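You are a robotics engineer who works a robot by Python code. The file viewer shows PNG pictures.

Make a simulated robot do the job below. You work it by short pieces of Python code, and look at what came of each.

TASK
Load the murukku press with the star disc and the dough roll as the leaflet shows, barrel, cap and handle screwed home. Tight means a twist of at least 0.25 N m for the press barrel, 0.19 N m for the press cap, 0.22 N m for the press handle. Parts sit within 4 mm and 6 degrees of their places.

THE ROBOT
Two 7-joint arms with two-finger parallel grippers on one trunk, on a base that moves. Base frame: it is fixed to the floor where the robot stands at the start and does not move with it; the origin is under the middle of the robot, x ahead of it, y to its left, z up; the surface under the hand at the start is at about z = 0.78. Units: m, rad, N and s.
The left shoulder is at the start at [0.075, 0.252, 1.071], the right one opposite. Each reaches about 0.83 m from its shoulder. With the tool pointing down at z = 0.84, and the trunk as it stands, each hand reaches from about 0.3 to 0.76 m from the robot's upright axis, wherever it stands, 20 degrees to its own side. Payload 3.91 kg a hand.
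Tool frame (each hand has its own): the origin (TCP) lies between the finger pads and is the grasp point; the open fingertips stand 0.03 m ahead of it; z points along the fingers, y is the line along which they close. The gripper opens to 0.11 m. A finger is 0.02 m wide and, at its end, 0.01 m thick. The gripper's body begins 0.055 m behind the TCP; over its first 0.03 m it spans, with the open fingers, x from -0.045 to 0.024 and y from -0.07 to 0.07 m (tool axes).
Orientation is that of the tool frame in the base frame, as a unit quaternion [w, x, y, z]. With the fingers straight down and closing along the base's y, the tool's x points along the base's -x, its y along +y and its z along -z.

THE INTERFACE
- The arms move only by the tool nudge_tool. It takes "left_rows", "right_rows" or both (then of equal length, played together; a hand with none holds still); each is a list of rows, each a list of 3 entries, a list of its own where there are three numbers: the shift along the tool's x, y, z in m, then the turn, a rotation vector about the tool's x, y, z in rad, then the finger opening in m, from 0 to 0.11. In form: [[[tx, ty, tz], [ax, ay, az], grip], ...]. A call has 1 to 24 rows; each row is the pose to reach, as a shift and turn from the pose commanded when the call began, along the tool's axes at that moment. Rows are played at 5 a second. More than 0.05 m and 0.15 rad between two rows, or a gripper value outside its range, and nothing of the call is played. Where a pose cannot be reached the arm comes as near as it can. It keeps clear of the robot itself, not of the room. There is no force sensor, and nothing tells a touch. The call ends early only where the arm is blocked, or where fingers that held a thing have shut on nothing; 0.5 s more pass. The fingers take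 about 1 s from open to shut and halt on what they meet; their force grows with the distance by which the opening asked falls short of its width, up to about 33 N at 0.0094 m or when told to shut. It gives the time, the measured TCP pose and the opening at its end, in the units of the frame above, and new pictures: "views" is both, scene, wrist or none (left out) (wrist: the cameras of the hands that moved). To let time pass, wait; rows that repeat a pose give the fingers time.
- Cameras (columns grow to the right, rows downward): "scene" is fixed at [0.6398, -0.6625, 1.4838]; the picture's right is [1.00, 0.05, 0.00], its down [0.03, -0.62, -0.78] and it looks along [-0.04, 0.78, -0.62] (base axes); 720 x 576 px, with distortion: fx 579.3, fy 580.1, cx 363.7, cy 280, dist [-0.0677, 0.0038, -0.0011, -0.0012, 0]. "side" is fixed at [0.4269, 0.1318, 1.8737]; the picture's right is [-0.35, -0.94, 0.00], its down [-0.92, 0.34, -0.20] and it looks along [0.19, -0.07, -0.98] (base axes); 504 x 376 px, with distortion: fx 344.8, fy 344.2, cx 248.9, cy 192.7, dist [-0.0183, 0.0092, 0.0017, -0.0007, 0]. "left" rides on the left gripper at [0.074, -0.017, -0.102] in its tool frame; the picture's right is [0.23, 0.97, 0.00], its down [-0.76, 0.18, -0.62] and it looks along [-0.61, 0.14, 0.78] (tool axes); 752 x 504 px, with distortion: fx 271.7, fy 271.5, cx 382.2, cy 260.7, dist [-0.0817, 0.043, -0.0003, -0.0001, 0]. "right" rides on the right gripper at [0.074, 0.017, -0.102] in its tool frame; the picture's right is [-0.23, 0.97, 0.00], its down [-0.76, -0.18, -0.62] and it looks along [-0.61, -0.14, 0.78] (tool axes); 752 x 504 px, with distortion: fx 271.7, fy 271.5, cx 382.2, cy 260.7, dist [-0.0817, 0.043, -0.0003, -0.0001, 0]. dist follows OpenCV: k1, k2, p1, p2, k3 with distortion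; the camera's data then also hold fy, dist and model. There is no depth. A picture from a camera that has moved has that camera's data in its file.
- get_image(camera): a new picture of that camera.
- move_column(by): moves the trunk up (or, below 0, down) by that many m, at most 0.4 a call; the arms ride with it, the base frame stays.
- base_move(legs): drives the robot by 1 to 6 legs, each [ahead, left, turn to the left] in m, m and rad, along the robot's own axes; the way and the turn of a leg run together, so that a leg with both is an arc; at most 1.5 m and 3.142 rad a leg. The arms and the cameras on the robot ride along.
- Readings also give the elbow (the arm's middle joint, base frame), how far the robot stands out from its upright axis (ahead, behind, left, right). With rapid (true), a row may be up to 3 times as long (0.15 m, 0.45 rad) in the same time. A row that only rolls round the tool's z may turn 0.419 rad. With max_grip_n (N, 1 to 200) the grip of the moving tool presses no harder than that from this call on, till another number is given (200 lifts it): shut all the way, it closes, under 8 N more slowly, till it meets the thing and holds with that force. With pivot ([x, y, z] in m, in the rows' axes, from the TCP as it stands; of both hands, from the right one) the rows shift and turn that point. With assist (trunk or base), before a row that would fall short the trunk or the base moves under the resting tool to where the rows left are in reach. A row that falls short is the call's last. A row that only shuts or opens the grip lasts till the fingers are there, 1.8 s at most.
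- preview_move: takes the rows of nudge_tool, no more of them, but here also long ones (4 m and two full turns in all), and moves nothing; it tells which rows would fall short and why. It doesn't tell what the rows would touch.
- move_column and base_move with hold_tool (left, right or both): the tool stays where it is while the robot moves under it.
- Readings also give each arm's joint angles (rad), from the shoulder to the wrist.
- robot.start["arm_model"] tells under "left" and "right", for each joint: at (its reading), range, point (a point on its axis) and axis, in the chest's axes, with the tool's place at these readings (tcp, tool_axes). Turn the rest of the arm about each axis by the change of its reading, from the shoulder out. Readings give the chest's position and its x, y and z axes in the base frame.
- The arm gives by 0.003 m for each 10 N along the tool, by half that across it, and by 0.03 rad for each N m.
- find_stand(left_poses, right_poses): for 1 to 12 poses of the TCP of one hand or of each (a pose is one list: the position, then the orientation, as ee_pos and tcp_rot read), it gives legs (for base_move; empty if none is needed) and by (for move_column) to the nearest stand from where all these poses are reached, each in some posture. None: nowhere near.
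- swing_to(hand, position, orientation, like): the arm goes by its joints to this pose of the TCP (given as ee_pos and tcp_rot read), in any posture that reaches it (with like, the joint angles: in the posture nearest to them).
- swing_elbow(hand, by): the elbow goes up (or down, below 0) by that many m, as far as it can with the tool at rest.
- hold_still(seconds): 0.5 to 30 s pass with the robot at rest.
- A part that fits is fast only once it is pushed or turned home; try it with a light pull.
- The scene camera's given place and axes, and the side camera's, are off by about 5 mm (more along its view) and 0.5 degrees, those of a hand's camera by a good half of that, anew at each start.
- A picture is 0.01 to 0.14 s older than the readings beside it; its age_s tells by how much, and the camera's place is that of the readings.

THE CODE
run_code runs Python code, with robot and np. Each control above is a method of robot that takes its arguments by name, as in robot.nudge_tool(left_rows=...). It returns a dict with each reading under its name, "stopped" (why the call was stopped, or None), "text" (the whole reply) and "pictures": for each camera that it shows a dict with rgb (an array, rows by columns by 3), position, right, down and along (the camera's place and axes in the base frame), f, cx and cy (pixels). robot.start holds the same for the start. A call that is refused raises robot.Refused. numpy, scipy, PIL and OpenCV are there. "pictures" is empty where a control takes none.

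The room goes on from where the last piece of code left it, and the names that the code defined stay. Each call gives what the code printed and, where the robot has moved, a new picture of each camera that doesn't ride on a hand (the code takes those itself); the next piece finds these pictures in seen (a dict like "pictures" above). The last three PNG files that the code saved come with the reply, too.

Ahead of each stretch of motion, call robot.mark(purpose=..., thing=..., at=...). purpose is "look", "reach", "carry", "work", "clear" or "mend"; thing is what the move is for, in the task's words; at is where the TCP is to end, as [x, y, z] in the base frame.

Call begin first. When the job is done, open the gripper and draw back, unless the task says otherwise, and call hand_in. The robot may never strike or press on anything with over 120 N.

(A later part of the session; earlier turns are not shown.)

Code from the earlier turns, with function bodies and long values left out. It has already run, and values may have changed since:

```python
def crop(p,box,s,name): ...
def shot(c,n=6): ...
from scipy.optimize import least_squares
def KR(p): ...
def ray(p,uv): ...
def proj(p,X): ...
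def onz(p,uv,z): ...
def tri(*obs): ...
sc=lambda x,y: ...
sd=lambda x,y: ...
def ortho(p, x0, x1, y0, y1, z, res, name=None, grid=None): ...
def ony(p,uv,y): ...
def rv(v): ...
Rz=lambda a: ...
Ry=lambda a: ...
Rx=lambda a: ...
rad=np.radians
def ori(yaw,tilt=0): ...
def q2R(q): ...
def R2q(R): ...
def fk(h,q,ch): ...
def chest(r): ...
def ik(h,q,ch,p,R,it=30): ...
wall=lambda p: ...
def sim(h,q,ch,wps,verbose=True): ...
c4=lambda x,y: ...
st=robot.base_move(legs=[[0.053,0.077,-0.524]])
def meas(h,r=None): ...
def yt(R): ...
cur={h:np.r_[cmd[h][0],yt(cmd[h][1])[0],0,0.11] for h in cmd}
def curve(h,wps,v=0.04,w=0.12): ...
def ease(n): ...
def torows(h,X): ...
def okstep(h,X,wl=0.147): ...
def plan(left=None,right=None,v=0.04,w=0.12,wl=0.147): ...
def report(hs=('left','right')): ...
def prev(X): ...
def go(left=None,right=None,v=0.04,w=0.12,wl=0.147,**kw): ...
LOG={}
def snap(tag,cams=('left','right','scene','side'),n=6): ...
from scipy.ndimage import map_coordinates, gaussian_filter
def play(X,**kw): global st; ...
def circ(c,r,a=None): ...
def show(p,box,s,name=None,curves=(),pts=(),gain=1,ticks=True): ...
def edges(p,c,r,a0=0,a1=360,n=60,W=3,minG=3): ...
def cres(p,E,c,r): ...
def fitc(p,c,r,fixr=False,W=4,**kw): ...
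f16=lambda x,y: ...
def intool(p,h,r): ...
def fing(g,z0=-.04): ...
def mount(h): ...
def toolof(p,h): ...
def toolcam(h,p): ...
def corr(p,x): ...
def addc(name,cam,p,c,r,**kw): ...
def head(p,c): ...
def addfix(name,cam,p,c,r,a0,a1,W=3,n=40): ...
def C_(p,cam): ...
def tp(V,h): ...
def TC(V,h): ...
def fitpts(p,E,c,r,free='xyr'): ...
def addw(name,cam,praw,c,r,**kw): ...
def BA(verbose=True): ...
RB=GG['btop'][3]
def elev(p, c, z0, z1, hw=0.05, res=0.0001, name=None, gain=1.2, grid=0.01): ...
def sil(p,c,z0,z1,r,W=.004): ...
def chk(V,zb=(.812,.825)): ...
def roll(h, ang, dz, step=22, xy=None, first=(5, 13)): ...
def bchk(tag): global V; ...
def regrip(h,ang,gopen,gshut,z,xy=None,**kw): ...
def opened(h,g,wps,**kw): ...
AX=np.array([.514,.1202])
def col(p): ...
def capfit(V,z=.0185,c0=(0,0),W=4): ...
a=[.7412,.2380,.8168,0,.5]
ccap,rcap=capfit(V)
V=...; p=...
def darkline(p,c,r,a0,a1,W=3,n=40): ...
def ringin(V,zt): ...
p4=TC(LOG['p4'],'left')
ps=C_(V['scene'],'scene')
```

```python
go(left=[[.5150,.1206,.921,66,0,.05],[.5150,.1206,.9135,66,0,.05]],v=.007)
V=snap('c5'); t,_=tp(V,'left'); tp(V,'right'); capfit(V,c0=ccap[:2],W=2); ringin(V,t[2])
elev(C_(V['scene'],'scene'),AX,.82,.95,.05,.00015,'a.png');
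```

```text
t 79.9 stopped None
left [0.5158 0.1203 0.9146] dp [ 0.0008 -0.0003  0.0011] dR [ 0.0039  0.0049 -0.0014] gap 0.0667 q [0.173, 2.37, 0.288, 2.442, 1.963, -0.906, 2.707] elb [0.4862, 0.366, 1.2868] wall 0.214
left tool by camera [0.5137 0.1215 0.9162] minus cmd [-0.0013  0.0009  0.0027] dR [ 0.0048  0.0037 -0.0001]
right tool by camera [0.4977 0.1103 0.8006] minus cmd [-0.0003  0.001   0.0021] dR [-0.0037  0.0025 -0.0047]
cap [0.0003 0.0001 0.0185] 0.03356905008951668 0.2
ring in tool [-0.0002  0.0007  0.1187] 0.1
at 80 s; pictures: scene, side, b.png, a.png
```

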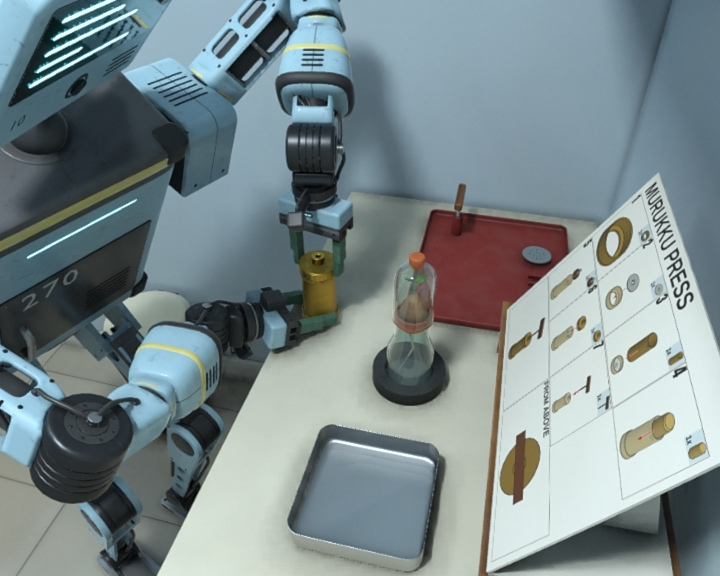

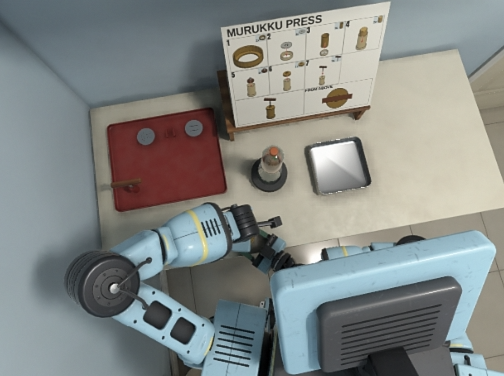

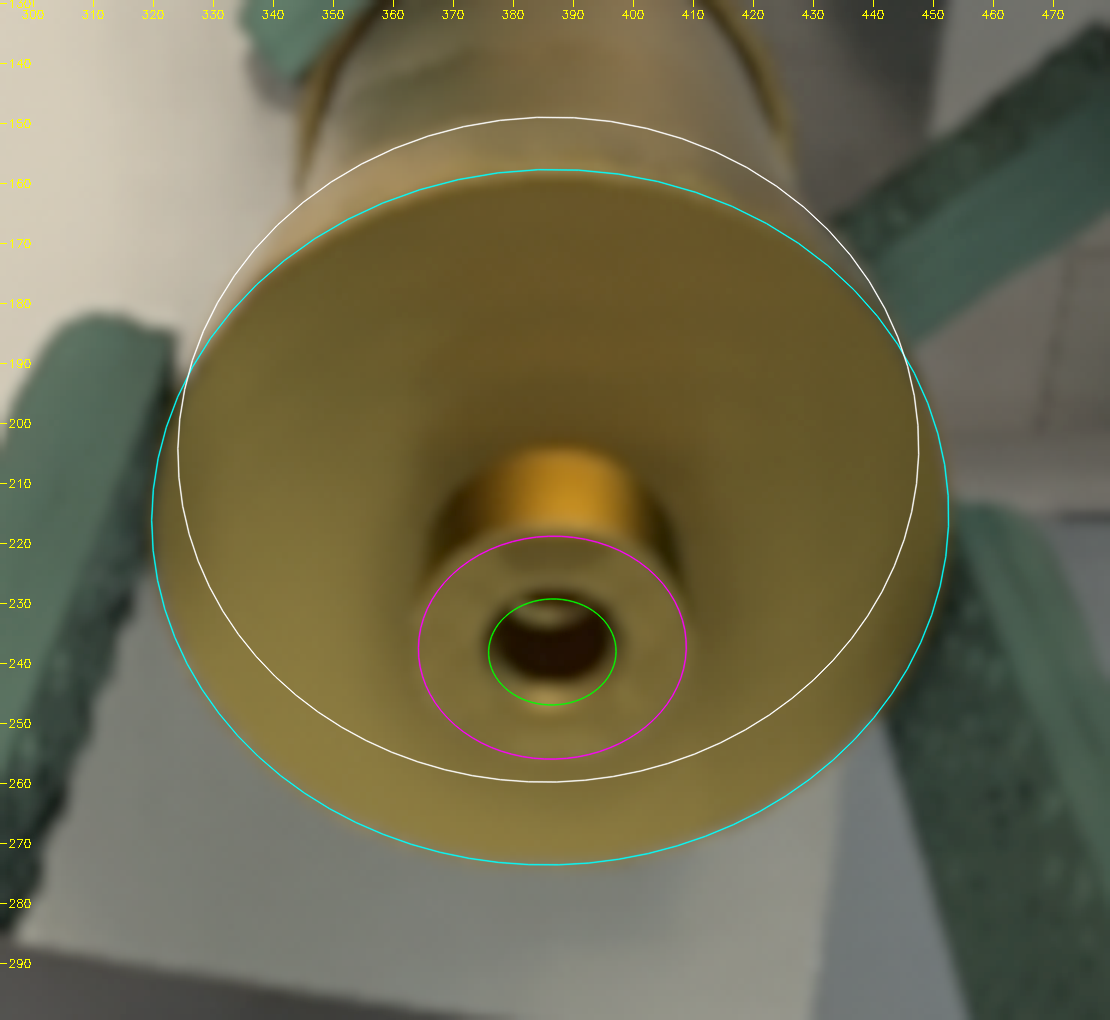

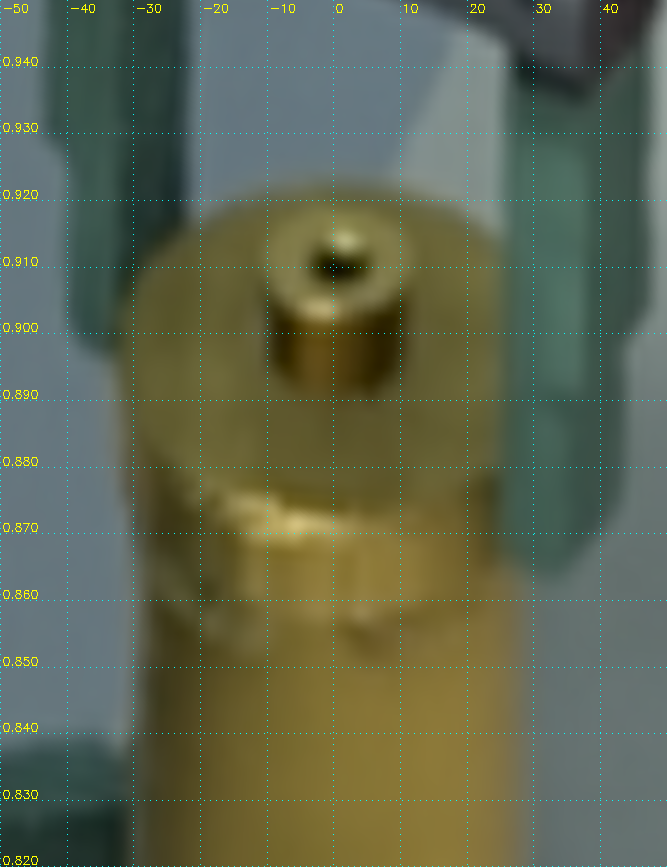

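```python
play({'left':np.array([[.5141,.1203,.9140,66,0,.05],[.5141,.1203,.912,66,0,.05],[.5141,.1203,.9095,66,0,.05]])})
V=snap('c6'); t,_=tp(V,'left'); tp(V,'right'); capfit(V,c0=ccap[:2],W=2); ringin(V,t[2])
elev(C_(V['scene'],'scene'),AX,.82,.95,.05,.00015,'a.png');
```

```text
t 80.9 stopped None
left [0.514  0.1214 0.9125] dp [-0.0001  0.0011  0.003 ] dR [ 0.0028 -0.0006 -0.0014] gap 0.0667 q [0.162, 2.379, 0.284, 2.449, 1.944, -0.888, 2.724] elb [0.4882, 0.3619, 1.2891] wall 0.218
left tool by camera [0.5126 0.1196 0.911 ] minus cmd [-0.0015 -0.0007  0.0015] dR [ 0.0027 -0.0003 -0.0022]
right tool by camera [0.4977 0.1102 0.8006] minus cmd [-0.0003  0.001   0.0021] dR [-0.0031  0.0029 -0.0048]
cap [-0.0011  0.0004  0.0185] 0.033458863518585125 0.2
ring in tool [-0.0005  0.0002  0.1135] 0.1
at 81 s; pictures: scene, side, b.png, a.png
```

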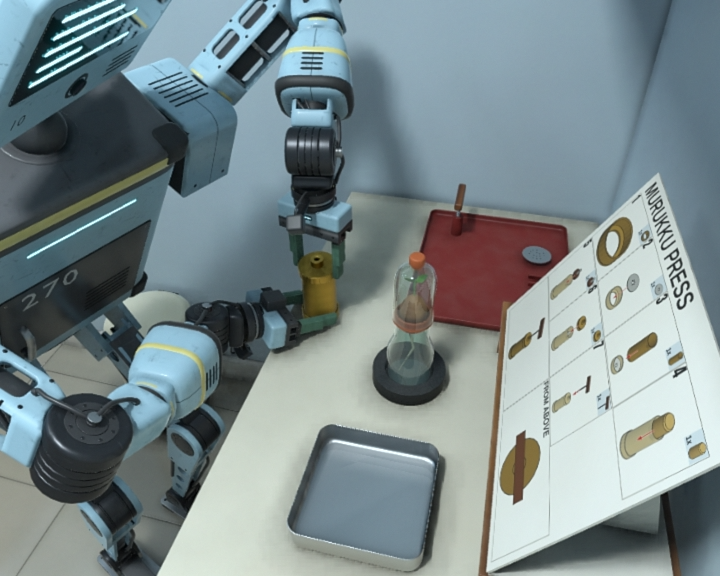

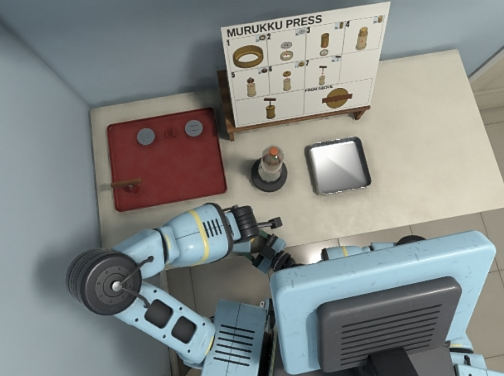

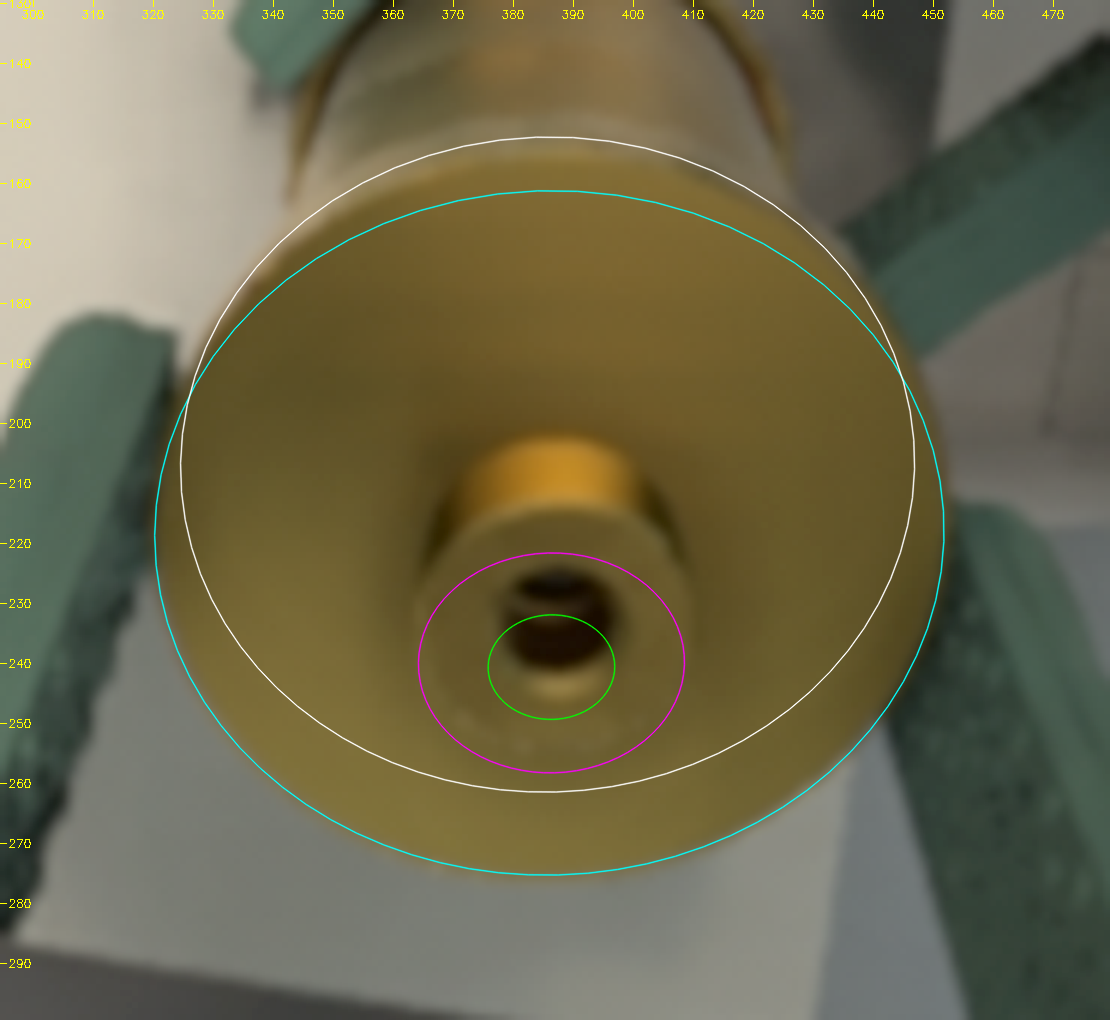

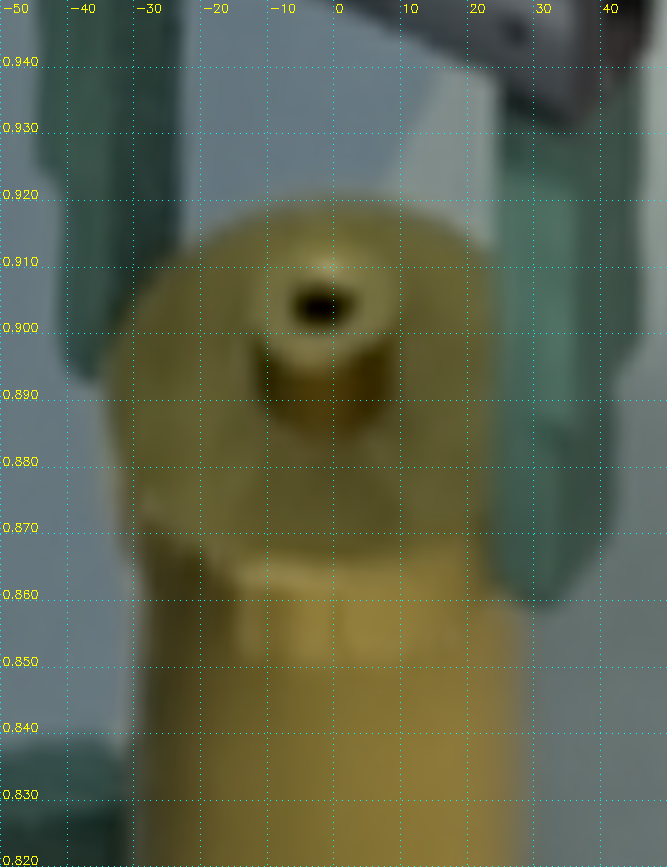

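```python
def subcam(p,c,R):
    q=dict(p); q['position']=R.T@(p['position']-c)
    for k in('right','down','along'): q[k]=R.T@p[k]
    return q
def cappose(V,x0,name='b.png'):
    p=TC(V,'left'); x=np.array(x0,float)
    spec=[([0,0,0],RC[0],75,255),([0,0,0],RC[1],-60,35),([0,0,0],RC[2],-50,25),([0,0,-.013],RC[3],-50,25)]
    for W in(3,2,1.5):
        q=subcam(p,x[:3],Ry(x[3])); Es=[edges(q,c,r,a0=a0,a1=a1,W=W,n=40 if r>.02 else 20,minG=1.5) for c,r,a0,a1 in spec]
        o=least_squares(lambda x:np.concatenate([cres(subcam(p,x[:3],Ry(x[3])),E,s[0],s[1]) for E,s in zip(Es,spec) if len(E)]),x,x_scale=[.001,.001,.001,.03],loss='cauchy',f_scale=.4); x=o.x
    q=subcam(p,x[:3],Ry(x[3])); print('cap',x[:3],'tilt deg %.1f'%np.degrees(x[3]),'res %.2f'%np.median(abs(o.fun)))
    show(q,(295,130,480,300),5,name,[circ(s[0],s[1]) for s in spec]+[circ([0,0,-.013],.0052)],gain=1.3); return x
q=subcam(TC(LOG['c3'],'left'),np.array([.0004,.0002,.0185]),np.eye(3)); RC=[]
for c,r,a0,a1 in [([0,0,0],.0336,75,255),([0,0,0],.0326,-60,35),([0,0,0],.011,-50,25),([0,0,-.013],.0105,-50,25)]:
    for k in ('c3','c4'):
        q['rgb']=LOG[k]['left']['rgb']; E=edges(q,c,r,a0=a0,a1=a1,W=2,minG=1.5); rr=fitpts(q,E,c,r,'r')[1]; print(k,rr)
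    RC.append(rr)
RC[0]=.03355
cappose(LOG['c5'],[.0004,.0002,.0185,0],'a.png'); x=cappose(V,[.001,.0003,.0185,-.11])
print('cap mouth centre in tool',x[:3]+Ry(x[3])@[0,0,.013])
```

```text
c3 0.033556697996433606
c4 0.033338740744141976
c3 0.032669527945204675
c4 0.03287719930757066
c3 0.010695364292672187
c4 0.01061772055312524
c3 0.010243420329249896
c4 0.01041126500210359
cap [0.0005 0.0001 0.0185] tilt deg -0.5 res 0.17
cap [0.0012 0.0001 0.0183] tilt deg -5.3 res 0.19
cap mouth centre in tool [0.     0.0001 0.0312]
at 81 s; pictures: a.png, b.png
```

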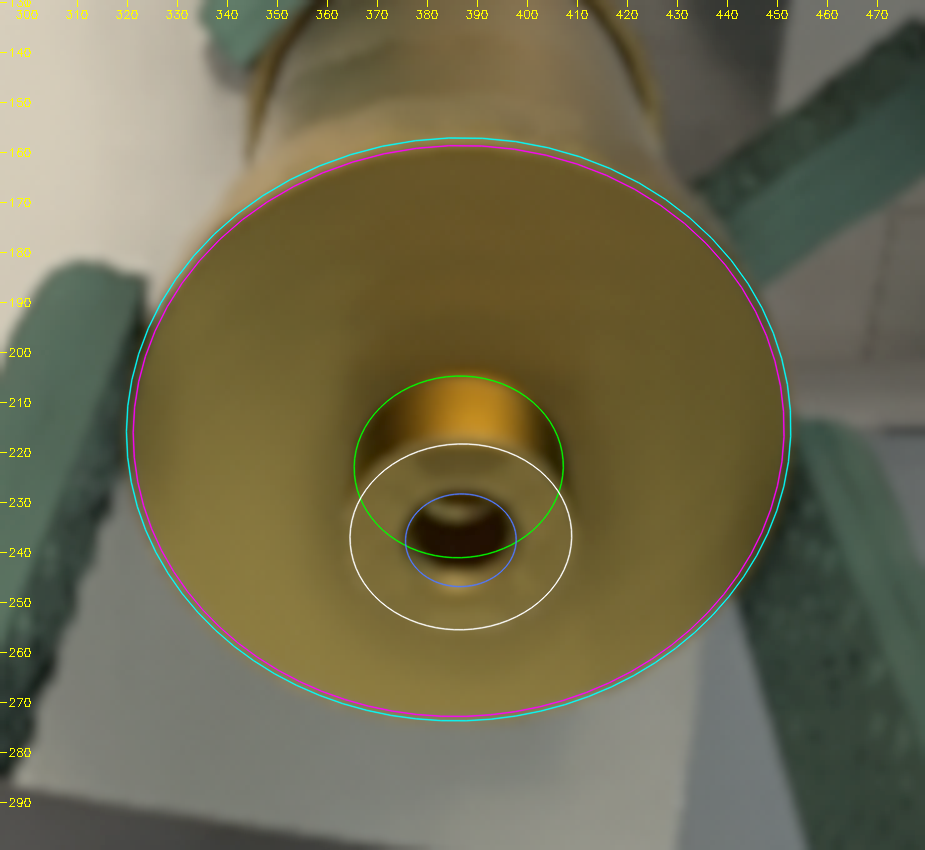

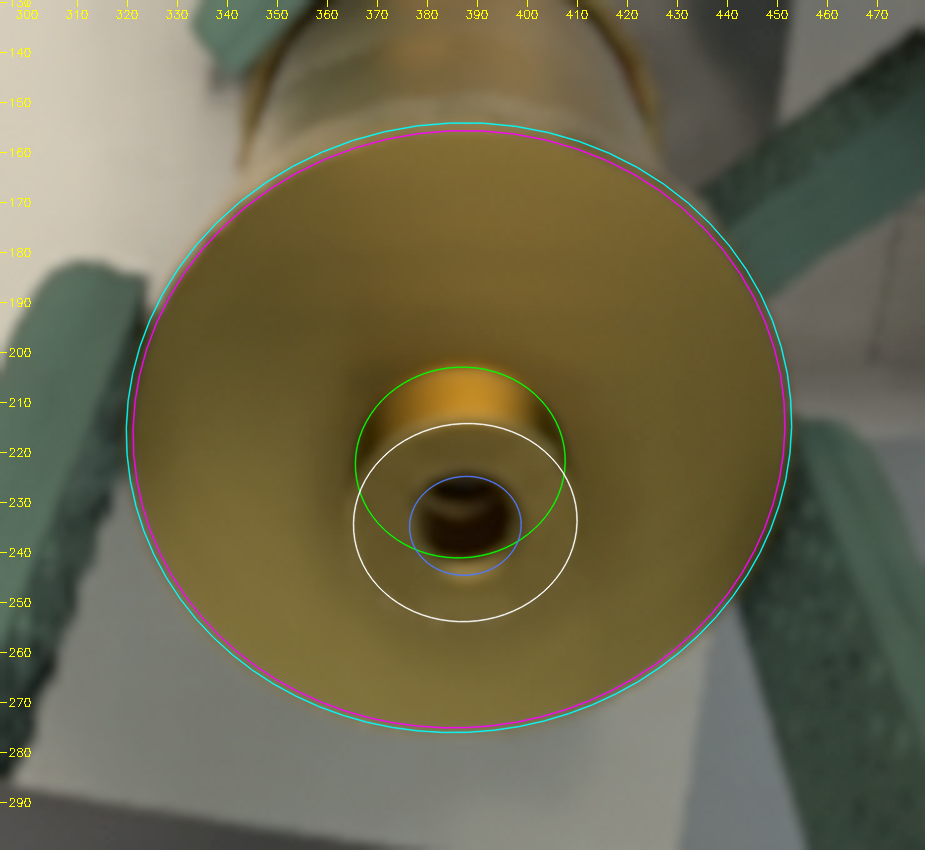

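```python
robot.mark(purpose='mend',thing='press cap',at=[.5145,.1222,.909])
play({'left':np.array([[.5143,.1212,.9118,66,0,.05],[.5145,.1222,.9118,66,0,.05],[.5145,.1222,.9100,66,0,.05],[.5145,.1222,.9082,66,0,.05]])})
V=snap('c7'); t,_=tp(V,'left'); tp(V,'right'); x=cappose(V,x); ringin(V,t[2])
elev(C_(V['scene'],'scene'),AX,.82,.95,.05,.00015,'a.png');
```

```text
t 82.2 stopped None
left [0.5148 0.1213 0.9103] dp [ 0.0003 -0.0009  0.0021] dR [-0.0017 -0.0011 -0.0014] gap 0.0668 q [0.164, 2.372, 0.274, 2.454, 1.932, -0.881, 2.726] elb [0.4881, 0.3655, 1.2871] wall 0.215
left tool by camera [0.5126 0.1232 0.9087] minus cmd [-0.0019  0.001   0.0005] dR [-0.0007 -0.0005 -0.0015]
right tool by camera [0.4977 0.1103 0.8006] minus cmd [-0.0003  0.001   0.0021] dR [-0.0037  0.0025 -0.0049]
cap [0.0004 0.     0.0184] tilt deg 0.3 res 0.19
ring in tool [ 0.0004 -0.0002  0.1112] 0.1
at 82 s; pictures: scene, side, b.png, a.png
```

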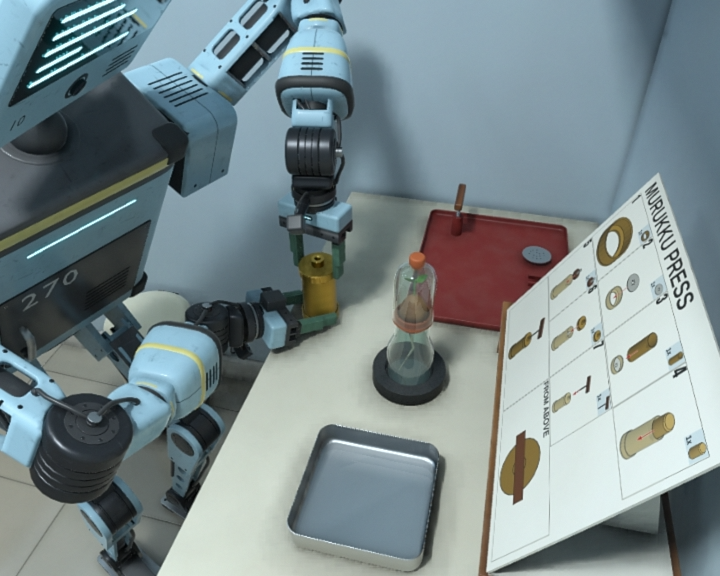

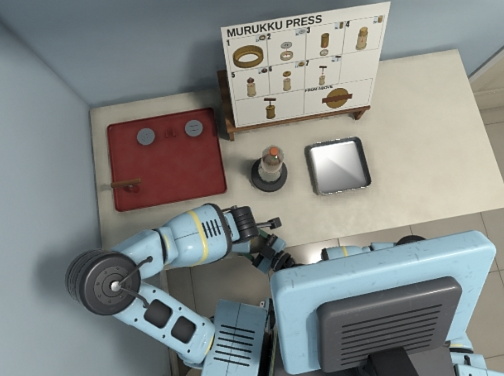

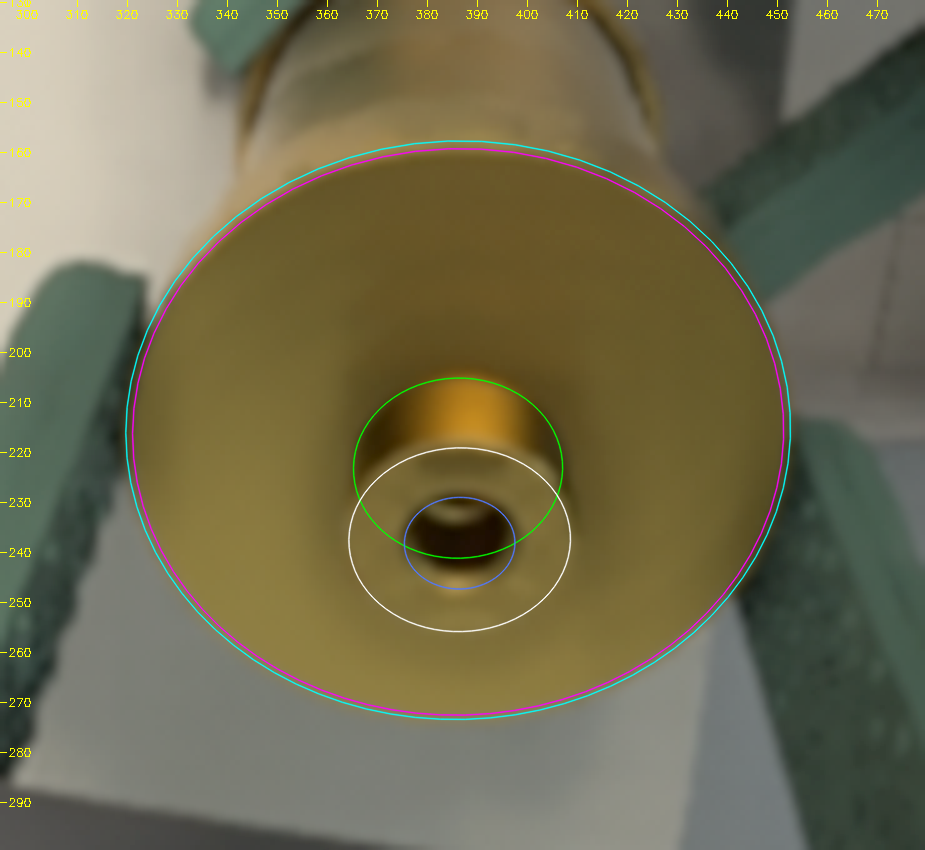

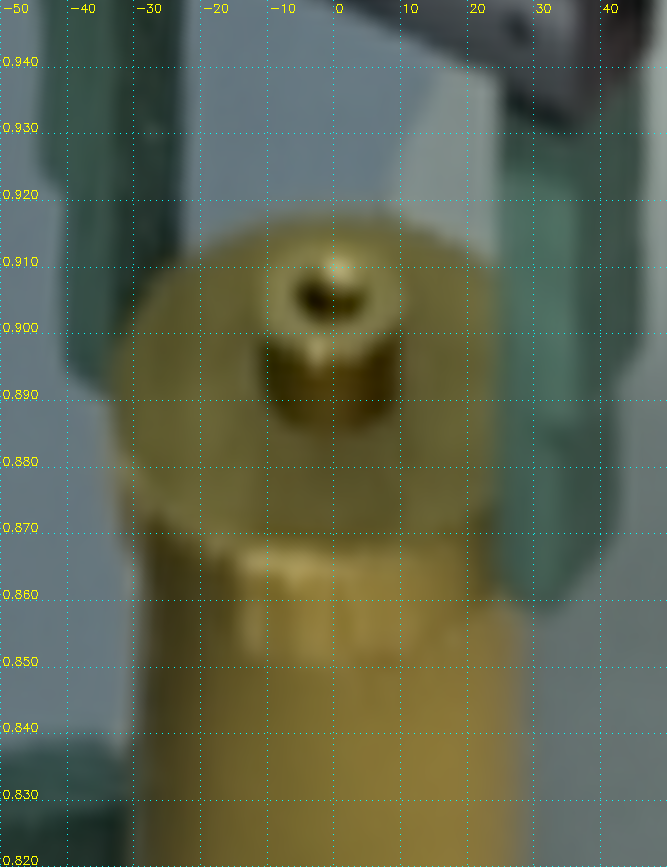

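```python
robot.mark(purpose='work',thing='press cap',at=[.5143,.1215,.905])
def stroke(ang,dz0,dz,dxy=(0,0),step=22,**kw):
    X=roll('left',ang,dz,step=step,first=(4,8,14)); A=X['left']; n=len(A)
    A[0,2]-=dz0/2; A[1:,2]-=dz0; A[:,:2]+=np.outer((cur['left'][3]-A[:,3])/ang,dxy); play(X,**kw)
def glint(V):
    _,raw,s,u=elev(C_(V['scene'],'scene'),AX,.89,.925,.008); g=gaussian_filter(raw.sum(2),5); i,j=np.unravel_index(g[60:260].argmin(),g[60:260].shape); return round(.925-(i+60)*.0001,4),round(s[j],4)
def cchk(tag):
    global V,x
    V=snap(tag); t,_=tp(V,'left'); tp(V,'right'); x=cappose(V,[x[0],0,x[2],0]); print('hole',glint(V),'right q',st['right_joint angles'])
    elev(C_(V['scene'],'scene'),AX,.82,.95,.05,.00015,'a.png')
print(glint(V))
stroke(322,.0016,.0018,(-.0002,-.0008)); cchk('c8')
```

```text
(np.float64(0.9049), np.float64(-0.0027))
t 85.9 stopped None
left [0.514  0.1211 0.9077] dp [-0.0003 -0.0003  0.0029] dR [ 0.0056  0.0007 -0.0018] gap 0.0664 q [-0.134, 2.047, 0.682, 2.452, 1.763, -1.258, -2.765] elb [0.5245, 0.42, 1.188] wall 0.155
left tool by camera [0.512  0.1226 0.9073] minus cmd [-0.0023  0.0012  0.0025] dR [0.002  0.001  0.0006]
right tool by camera [0.4982 0.1102 0.8011] minus cmd [0.0003 0.0009 0.0026] dR [-0.0009  0.0023 -0.0044]
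cap [0.0003 0.0001 0.0184] tilt deg 0.4 res 0.20
hole (np.float64(0.9027), np.float64(-0.0016)) right q [1.693, -0.126, -1.972, 1.747, -0.417, -0.843, 1.696]
at 86 s; pictures: scene, side, b.png, a.png
```

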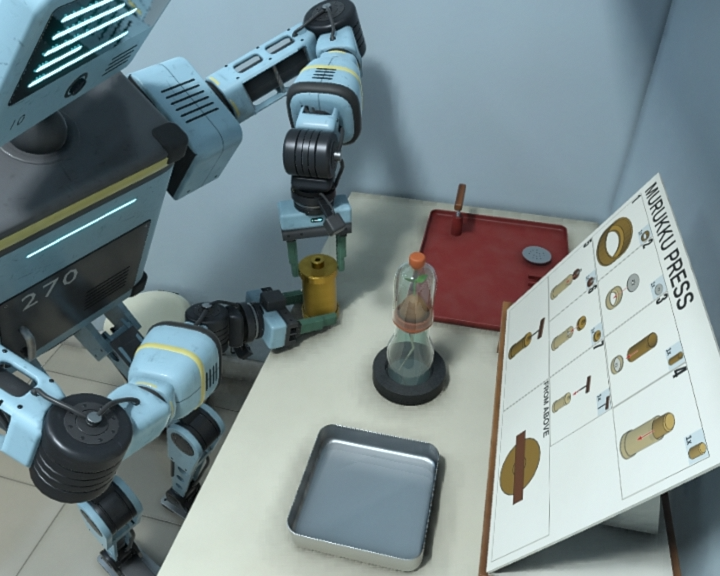

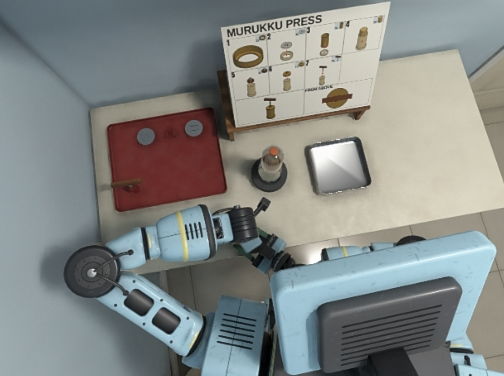

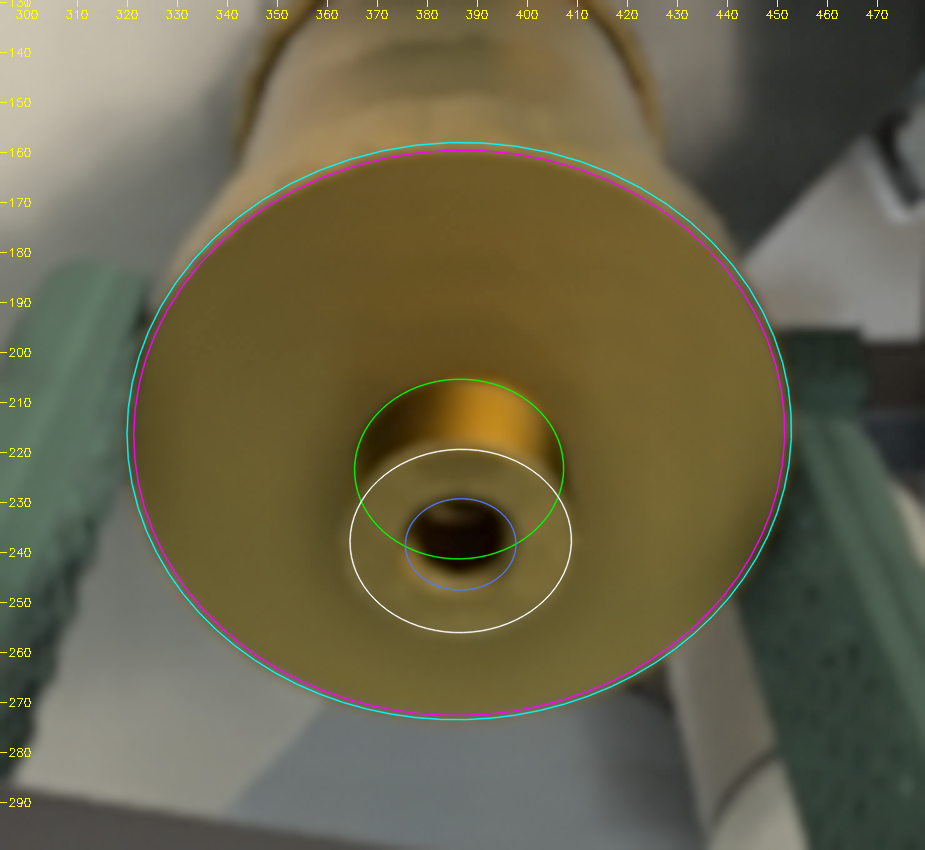

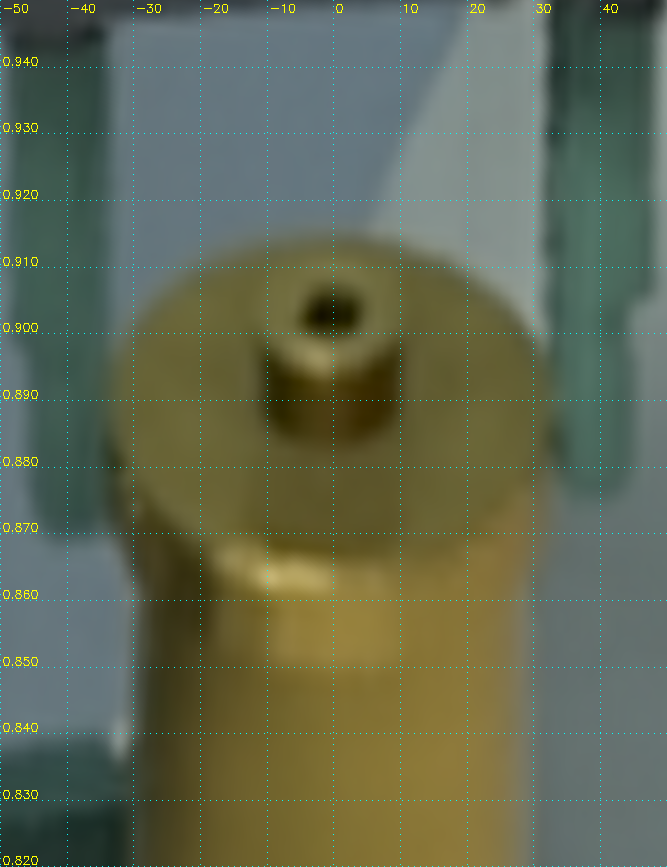

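```python
regrip('left',326,.079,.05,.9065,xy=[.5143,.1212]); cchk('c9')
stroke(200,.0012,.0012); cchk('c10')
```

```text
t 90.6 stopped None
left [0.5143 0.1206 0.9078] dp [ 0.     -0.0006  0.0013] dR [ 0.0033  0.0023 -0.0008] gap 0.0664 q [0.155, 2.386, 0.271, 2.45, 1.936, -0.867, 2.794] elb [0.4895, 0.3607, 1.2889] wall 0.219
left tool by camera [0.5128 0.1216 0.9078] minus cmd [-0.0015  0.0004  0.0013] dR [ 0.0012  0.0038 -0.0017]
right tool by camera [0.4983 0.1101 0.801 ] minus cmd [0.0003 0.0008 0.0025] dR [-0.0019  0.0022 -0.0032]
cap [-0.0004  0.      0.0183] tilt deg 0.6 res 0.20
hole (np.float64(0.9027), np.float64(-0.0021)) right q [1.695, -0.126, -1.972, 1.747, -0.415, -0.843, 1.695]
t 93.2 stopped None
left [0.5132 0.1216 0.9074] dp [-0.0011  0.0004  0.0033] dR [ 0.0008 -0.0018  0.0028] gap 0.0664 q [-0.033, 2.114, 0.552, 2.456, 1.784, -1.164, -0.578] elb [0.517, 0.407, 1.2124] wall 0.169
left tool by camera [0.5144 0.1195 0.9048] minus cmd [ 0.0001 -0.0017  0.0007] dR [ 0.0007 -0.0016  0.0043]
right tool by camera [0.4983 0.11   0.8011] minus cmd [0.0003 0.0008 0.0026] dR [-0.0025  0.0029 -0.0045]
cap [-0.0005  0.0001  0.0181] tilt deg -0.0 res 0.20
hole (np.float64(0.9021), np.float64(-0.0001)) right q [1.695, -0.127, -1.974, 1.747, -0.414, -0.845, 1.695]
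at 93 s; pictures: scene, side, b.png, a.png
```

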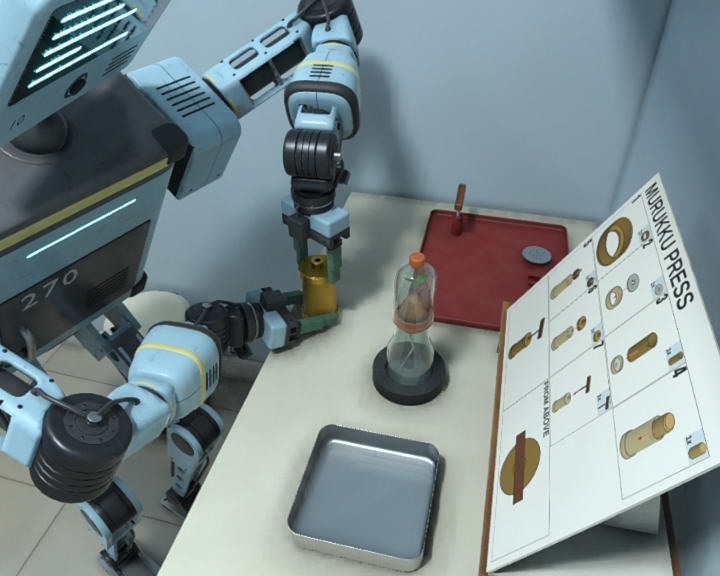

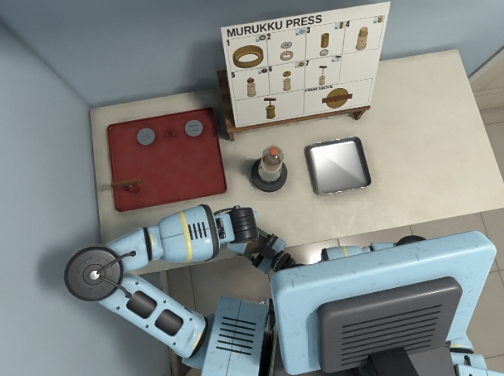

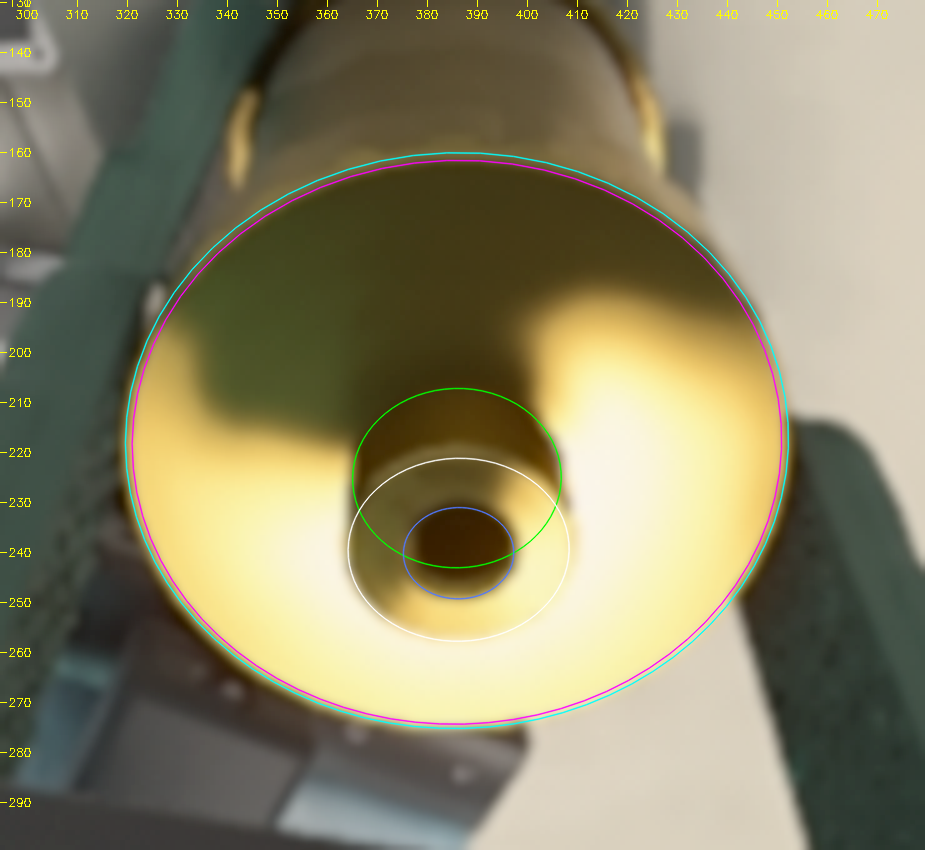

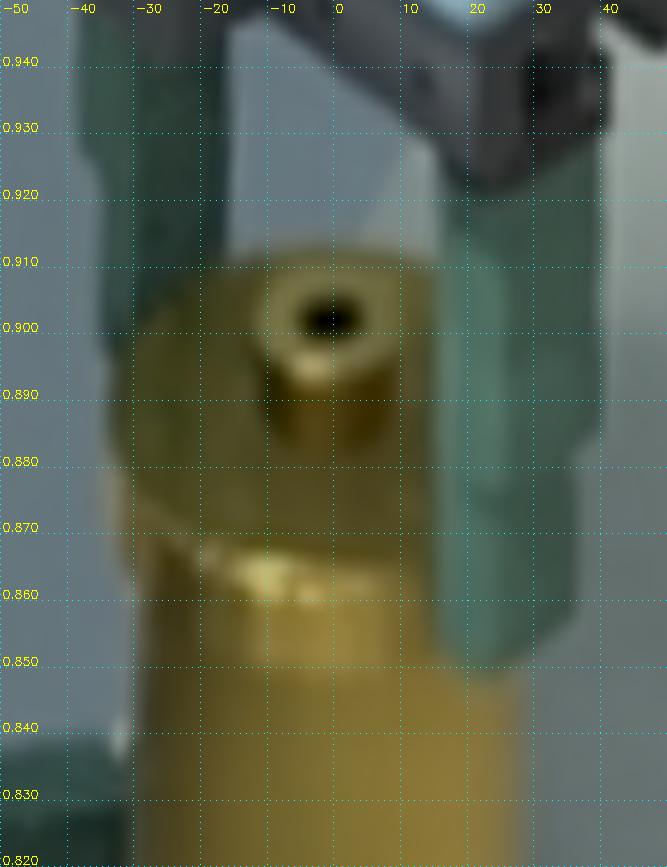

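```python
stroke(132,0,.0007,step=18); cchk('c11')
```

```text
t 95.5 stopped None
left [0.5143 0.1201 0.9059] dp [ 0.     -0.0011  0.0025] dR [ 0.0028  0.0002 -0.0024] gap 0.0664 q [-0.152, 2.039, 0.695, 2.454, 1.751, -1.262, -2.869] elb [0.5232, 0.4168, 1.1821] wall 0.158
left tool by camera [0.5121 0.1222 0.9055] minus cmd [-0.0022  0.001   0.0021] dR [ 0.0008  0.0011 -0.004 ]
right tool by camera [0.4982 0.11   0.8011] minus cmd [0.0002 0.0008 0.0026] dR [-0.0027  0.003  -0.0047]
cap [-0.0002  0.      0.018 ] tilt deg 0.5 res 0.20
hole (np.float64(0.9008), np.float64(-0.0015)) right q [1.693, -0.127, -1.974, 1.747, -0.414, -0.845, 1.695]
at 95 s; pictures: scene, side, b.png, a.png
```

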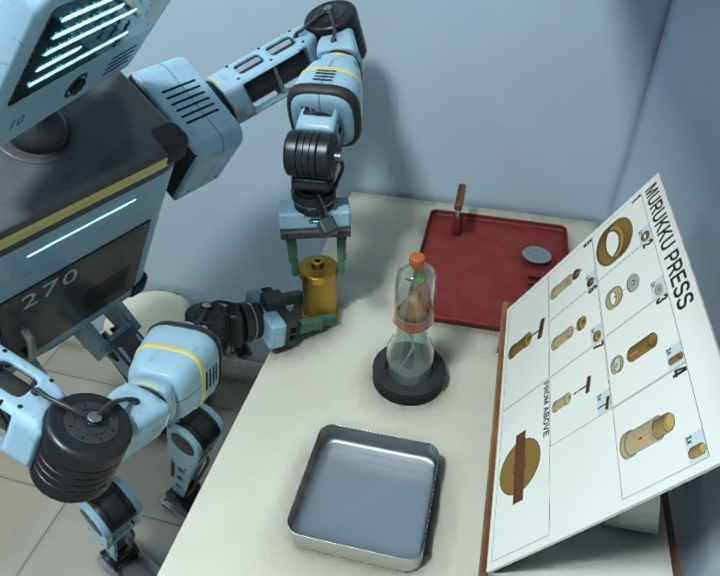

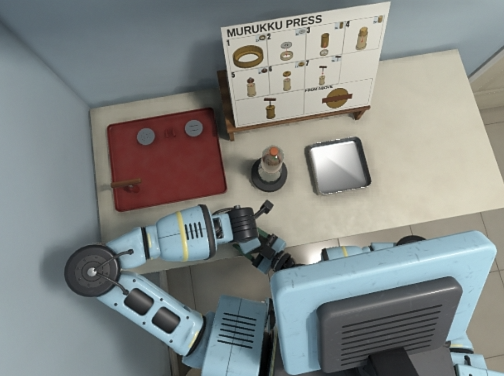

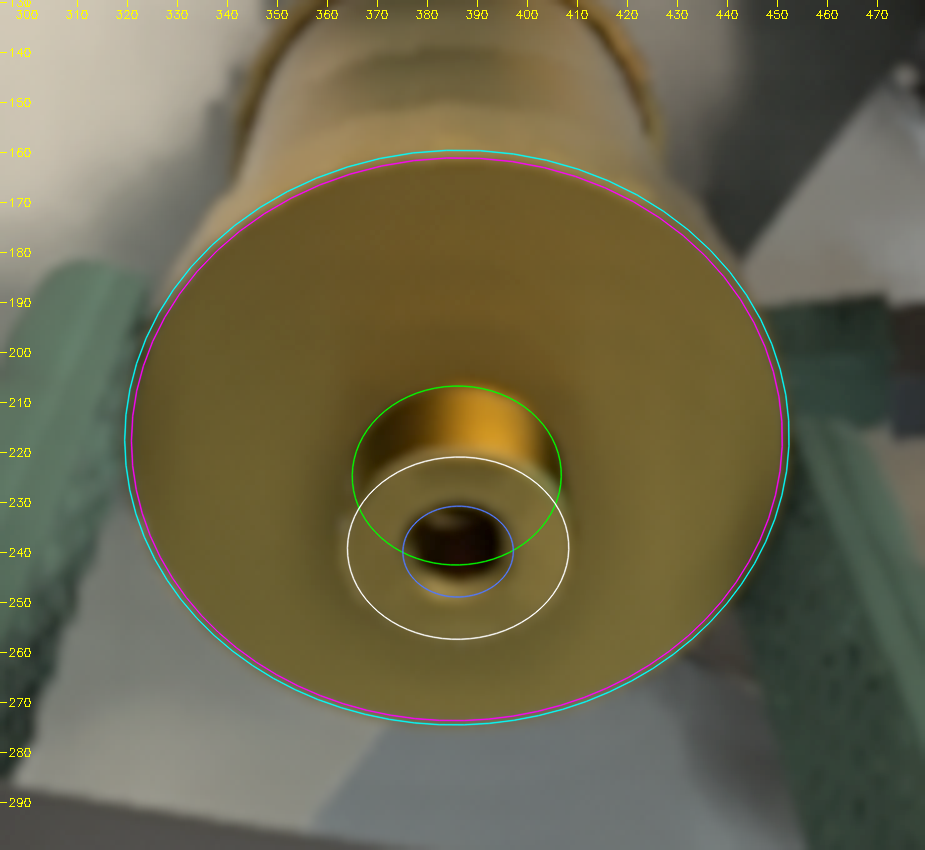

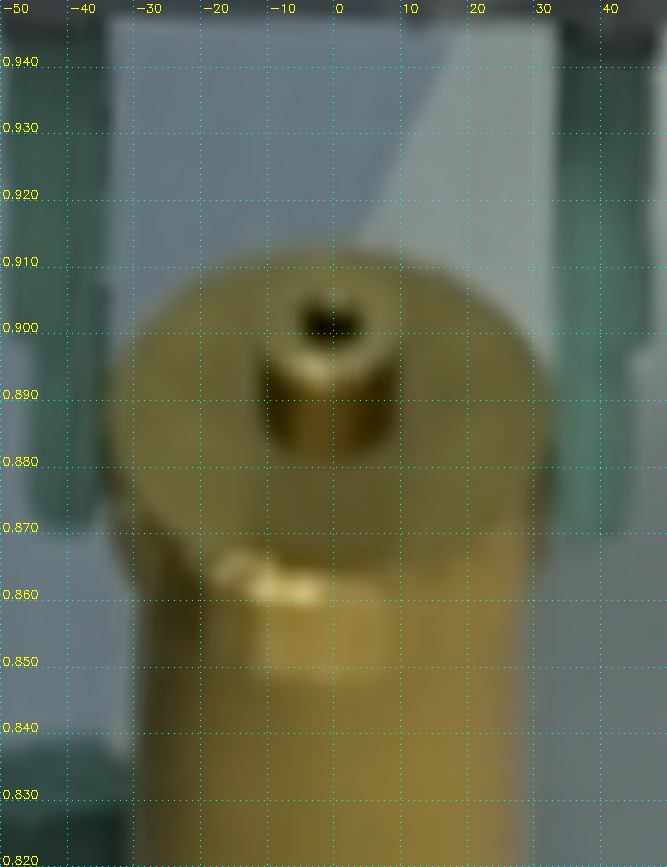

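```python
regrip('left',326,.079,.05,.9048,xy=[.5143,.1212])
stroke(90,.001,.0005,step=14); cchk('c12')
```

```text
t 100.2 stopped None
left [0.5138 0.1217 0.9044] dp [-0.0005  0.0005 -0.0004] dR [-0.0004  0.0045 -0.0026] gap 0.0664 q [0.141, 2.372, 0.272, 2.452, 1.915, -0.871, 2.7] elb [0.4912, 0.3644, 1.2861] wall 0.215
t 102.4 stopped None
left [0.5129 0.1214 0.904 ] dp [-0.0014  0.0002  0.0007] dR [-0.0019  0.0004  0.006 ] gap 0.067 q [0.047, 2.213, 0.421, 2.454, 1.824, -1.042, 1.21] elb [0.5095, 0.3916, 1.2393] wall 0.185
left tool by camera [0.5138 0.1218 0.9031] minus cmd [-0.0005  0.0006 -0.0002] dR [0.0009 0.0046 0.0051]
right tool by camera [0.4984 0.1101 0.8012] minus cmd [0.0004 0.0009 0.0027] dR [-0.0042  0.0031 -0.0148]
cap [-0.0005 -0.      0.0168] tilt deg 0.7 res 0.10
hole (np.float64(0.9006), np.float64(-0.0004)) right q [1.689, -0.129, -1.974, 1.747, -0.412, -0.857, 1.691]
at 102 s; pictures: scene, side, b.png, a.png
```

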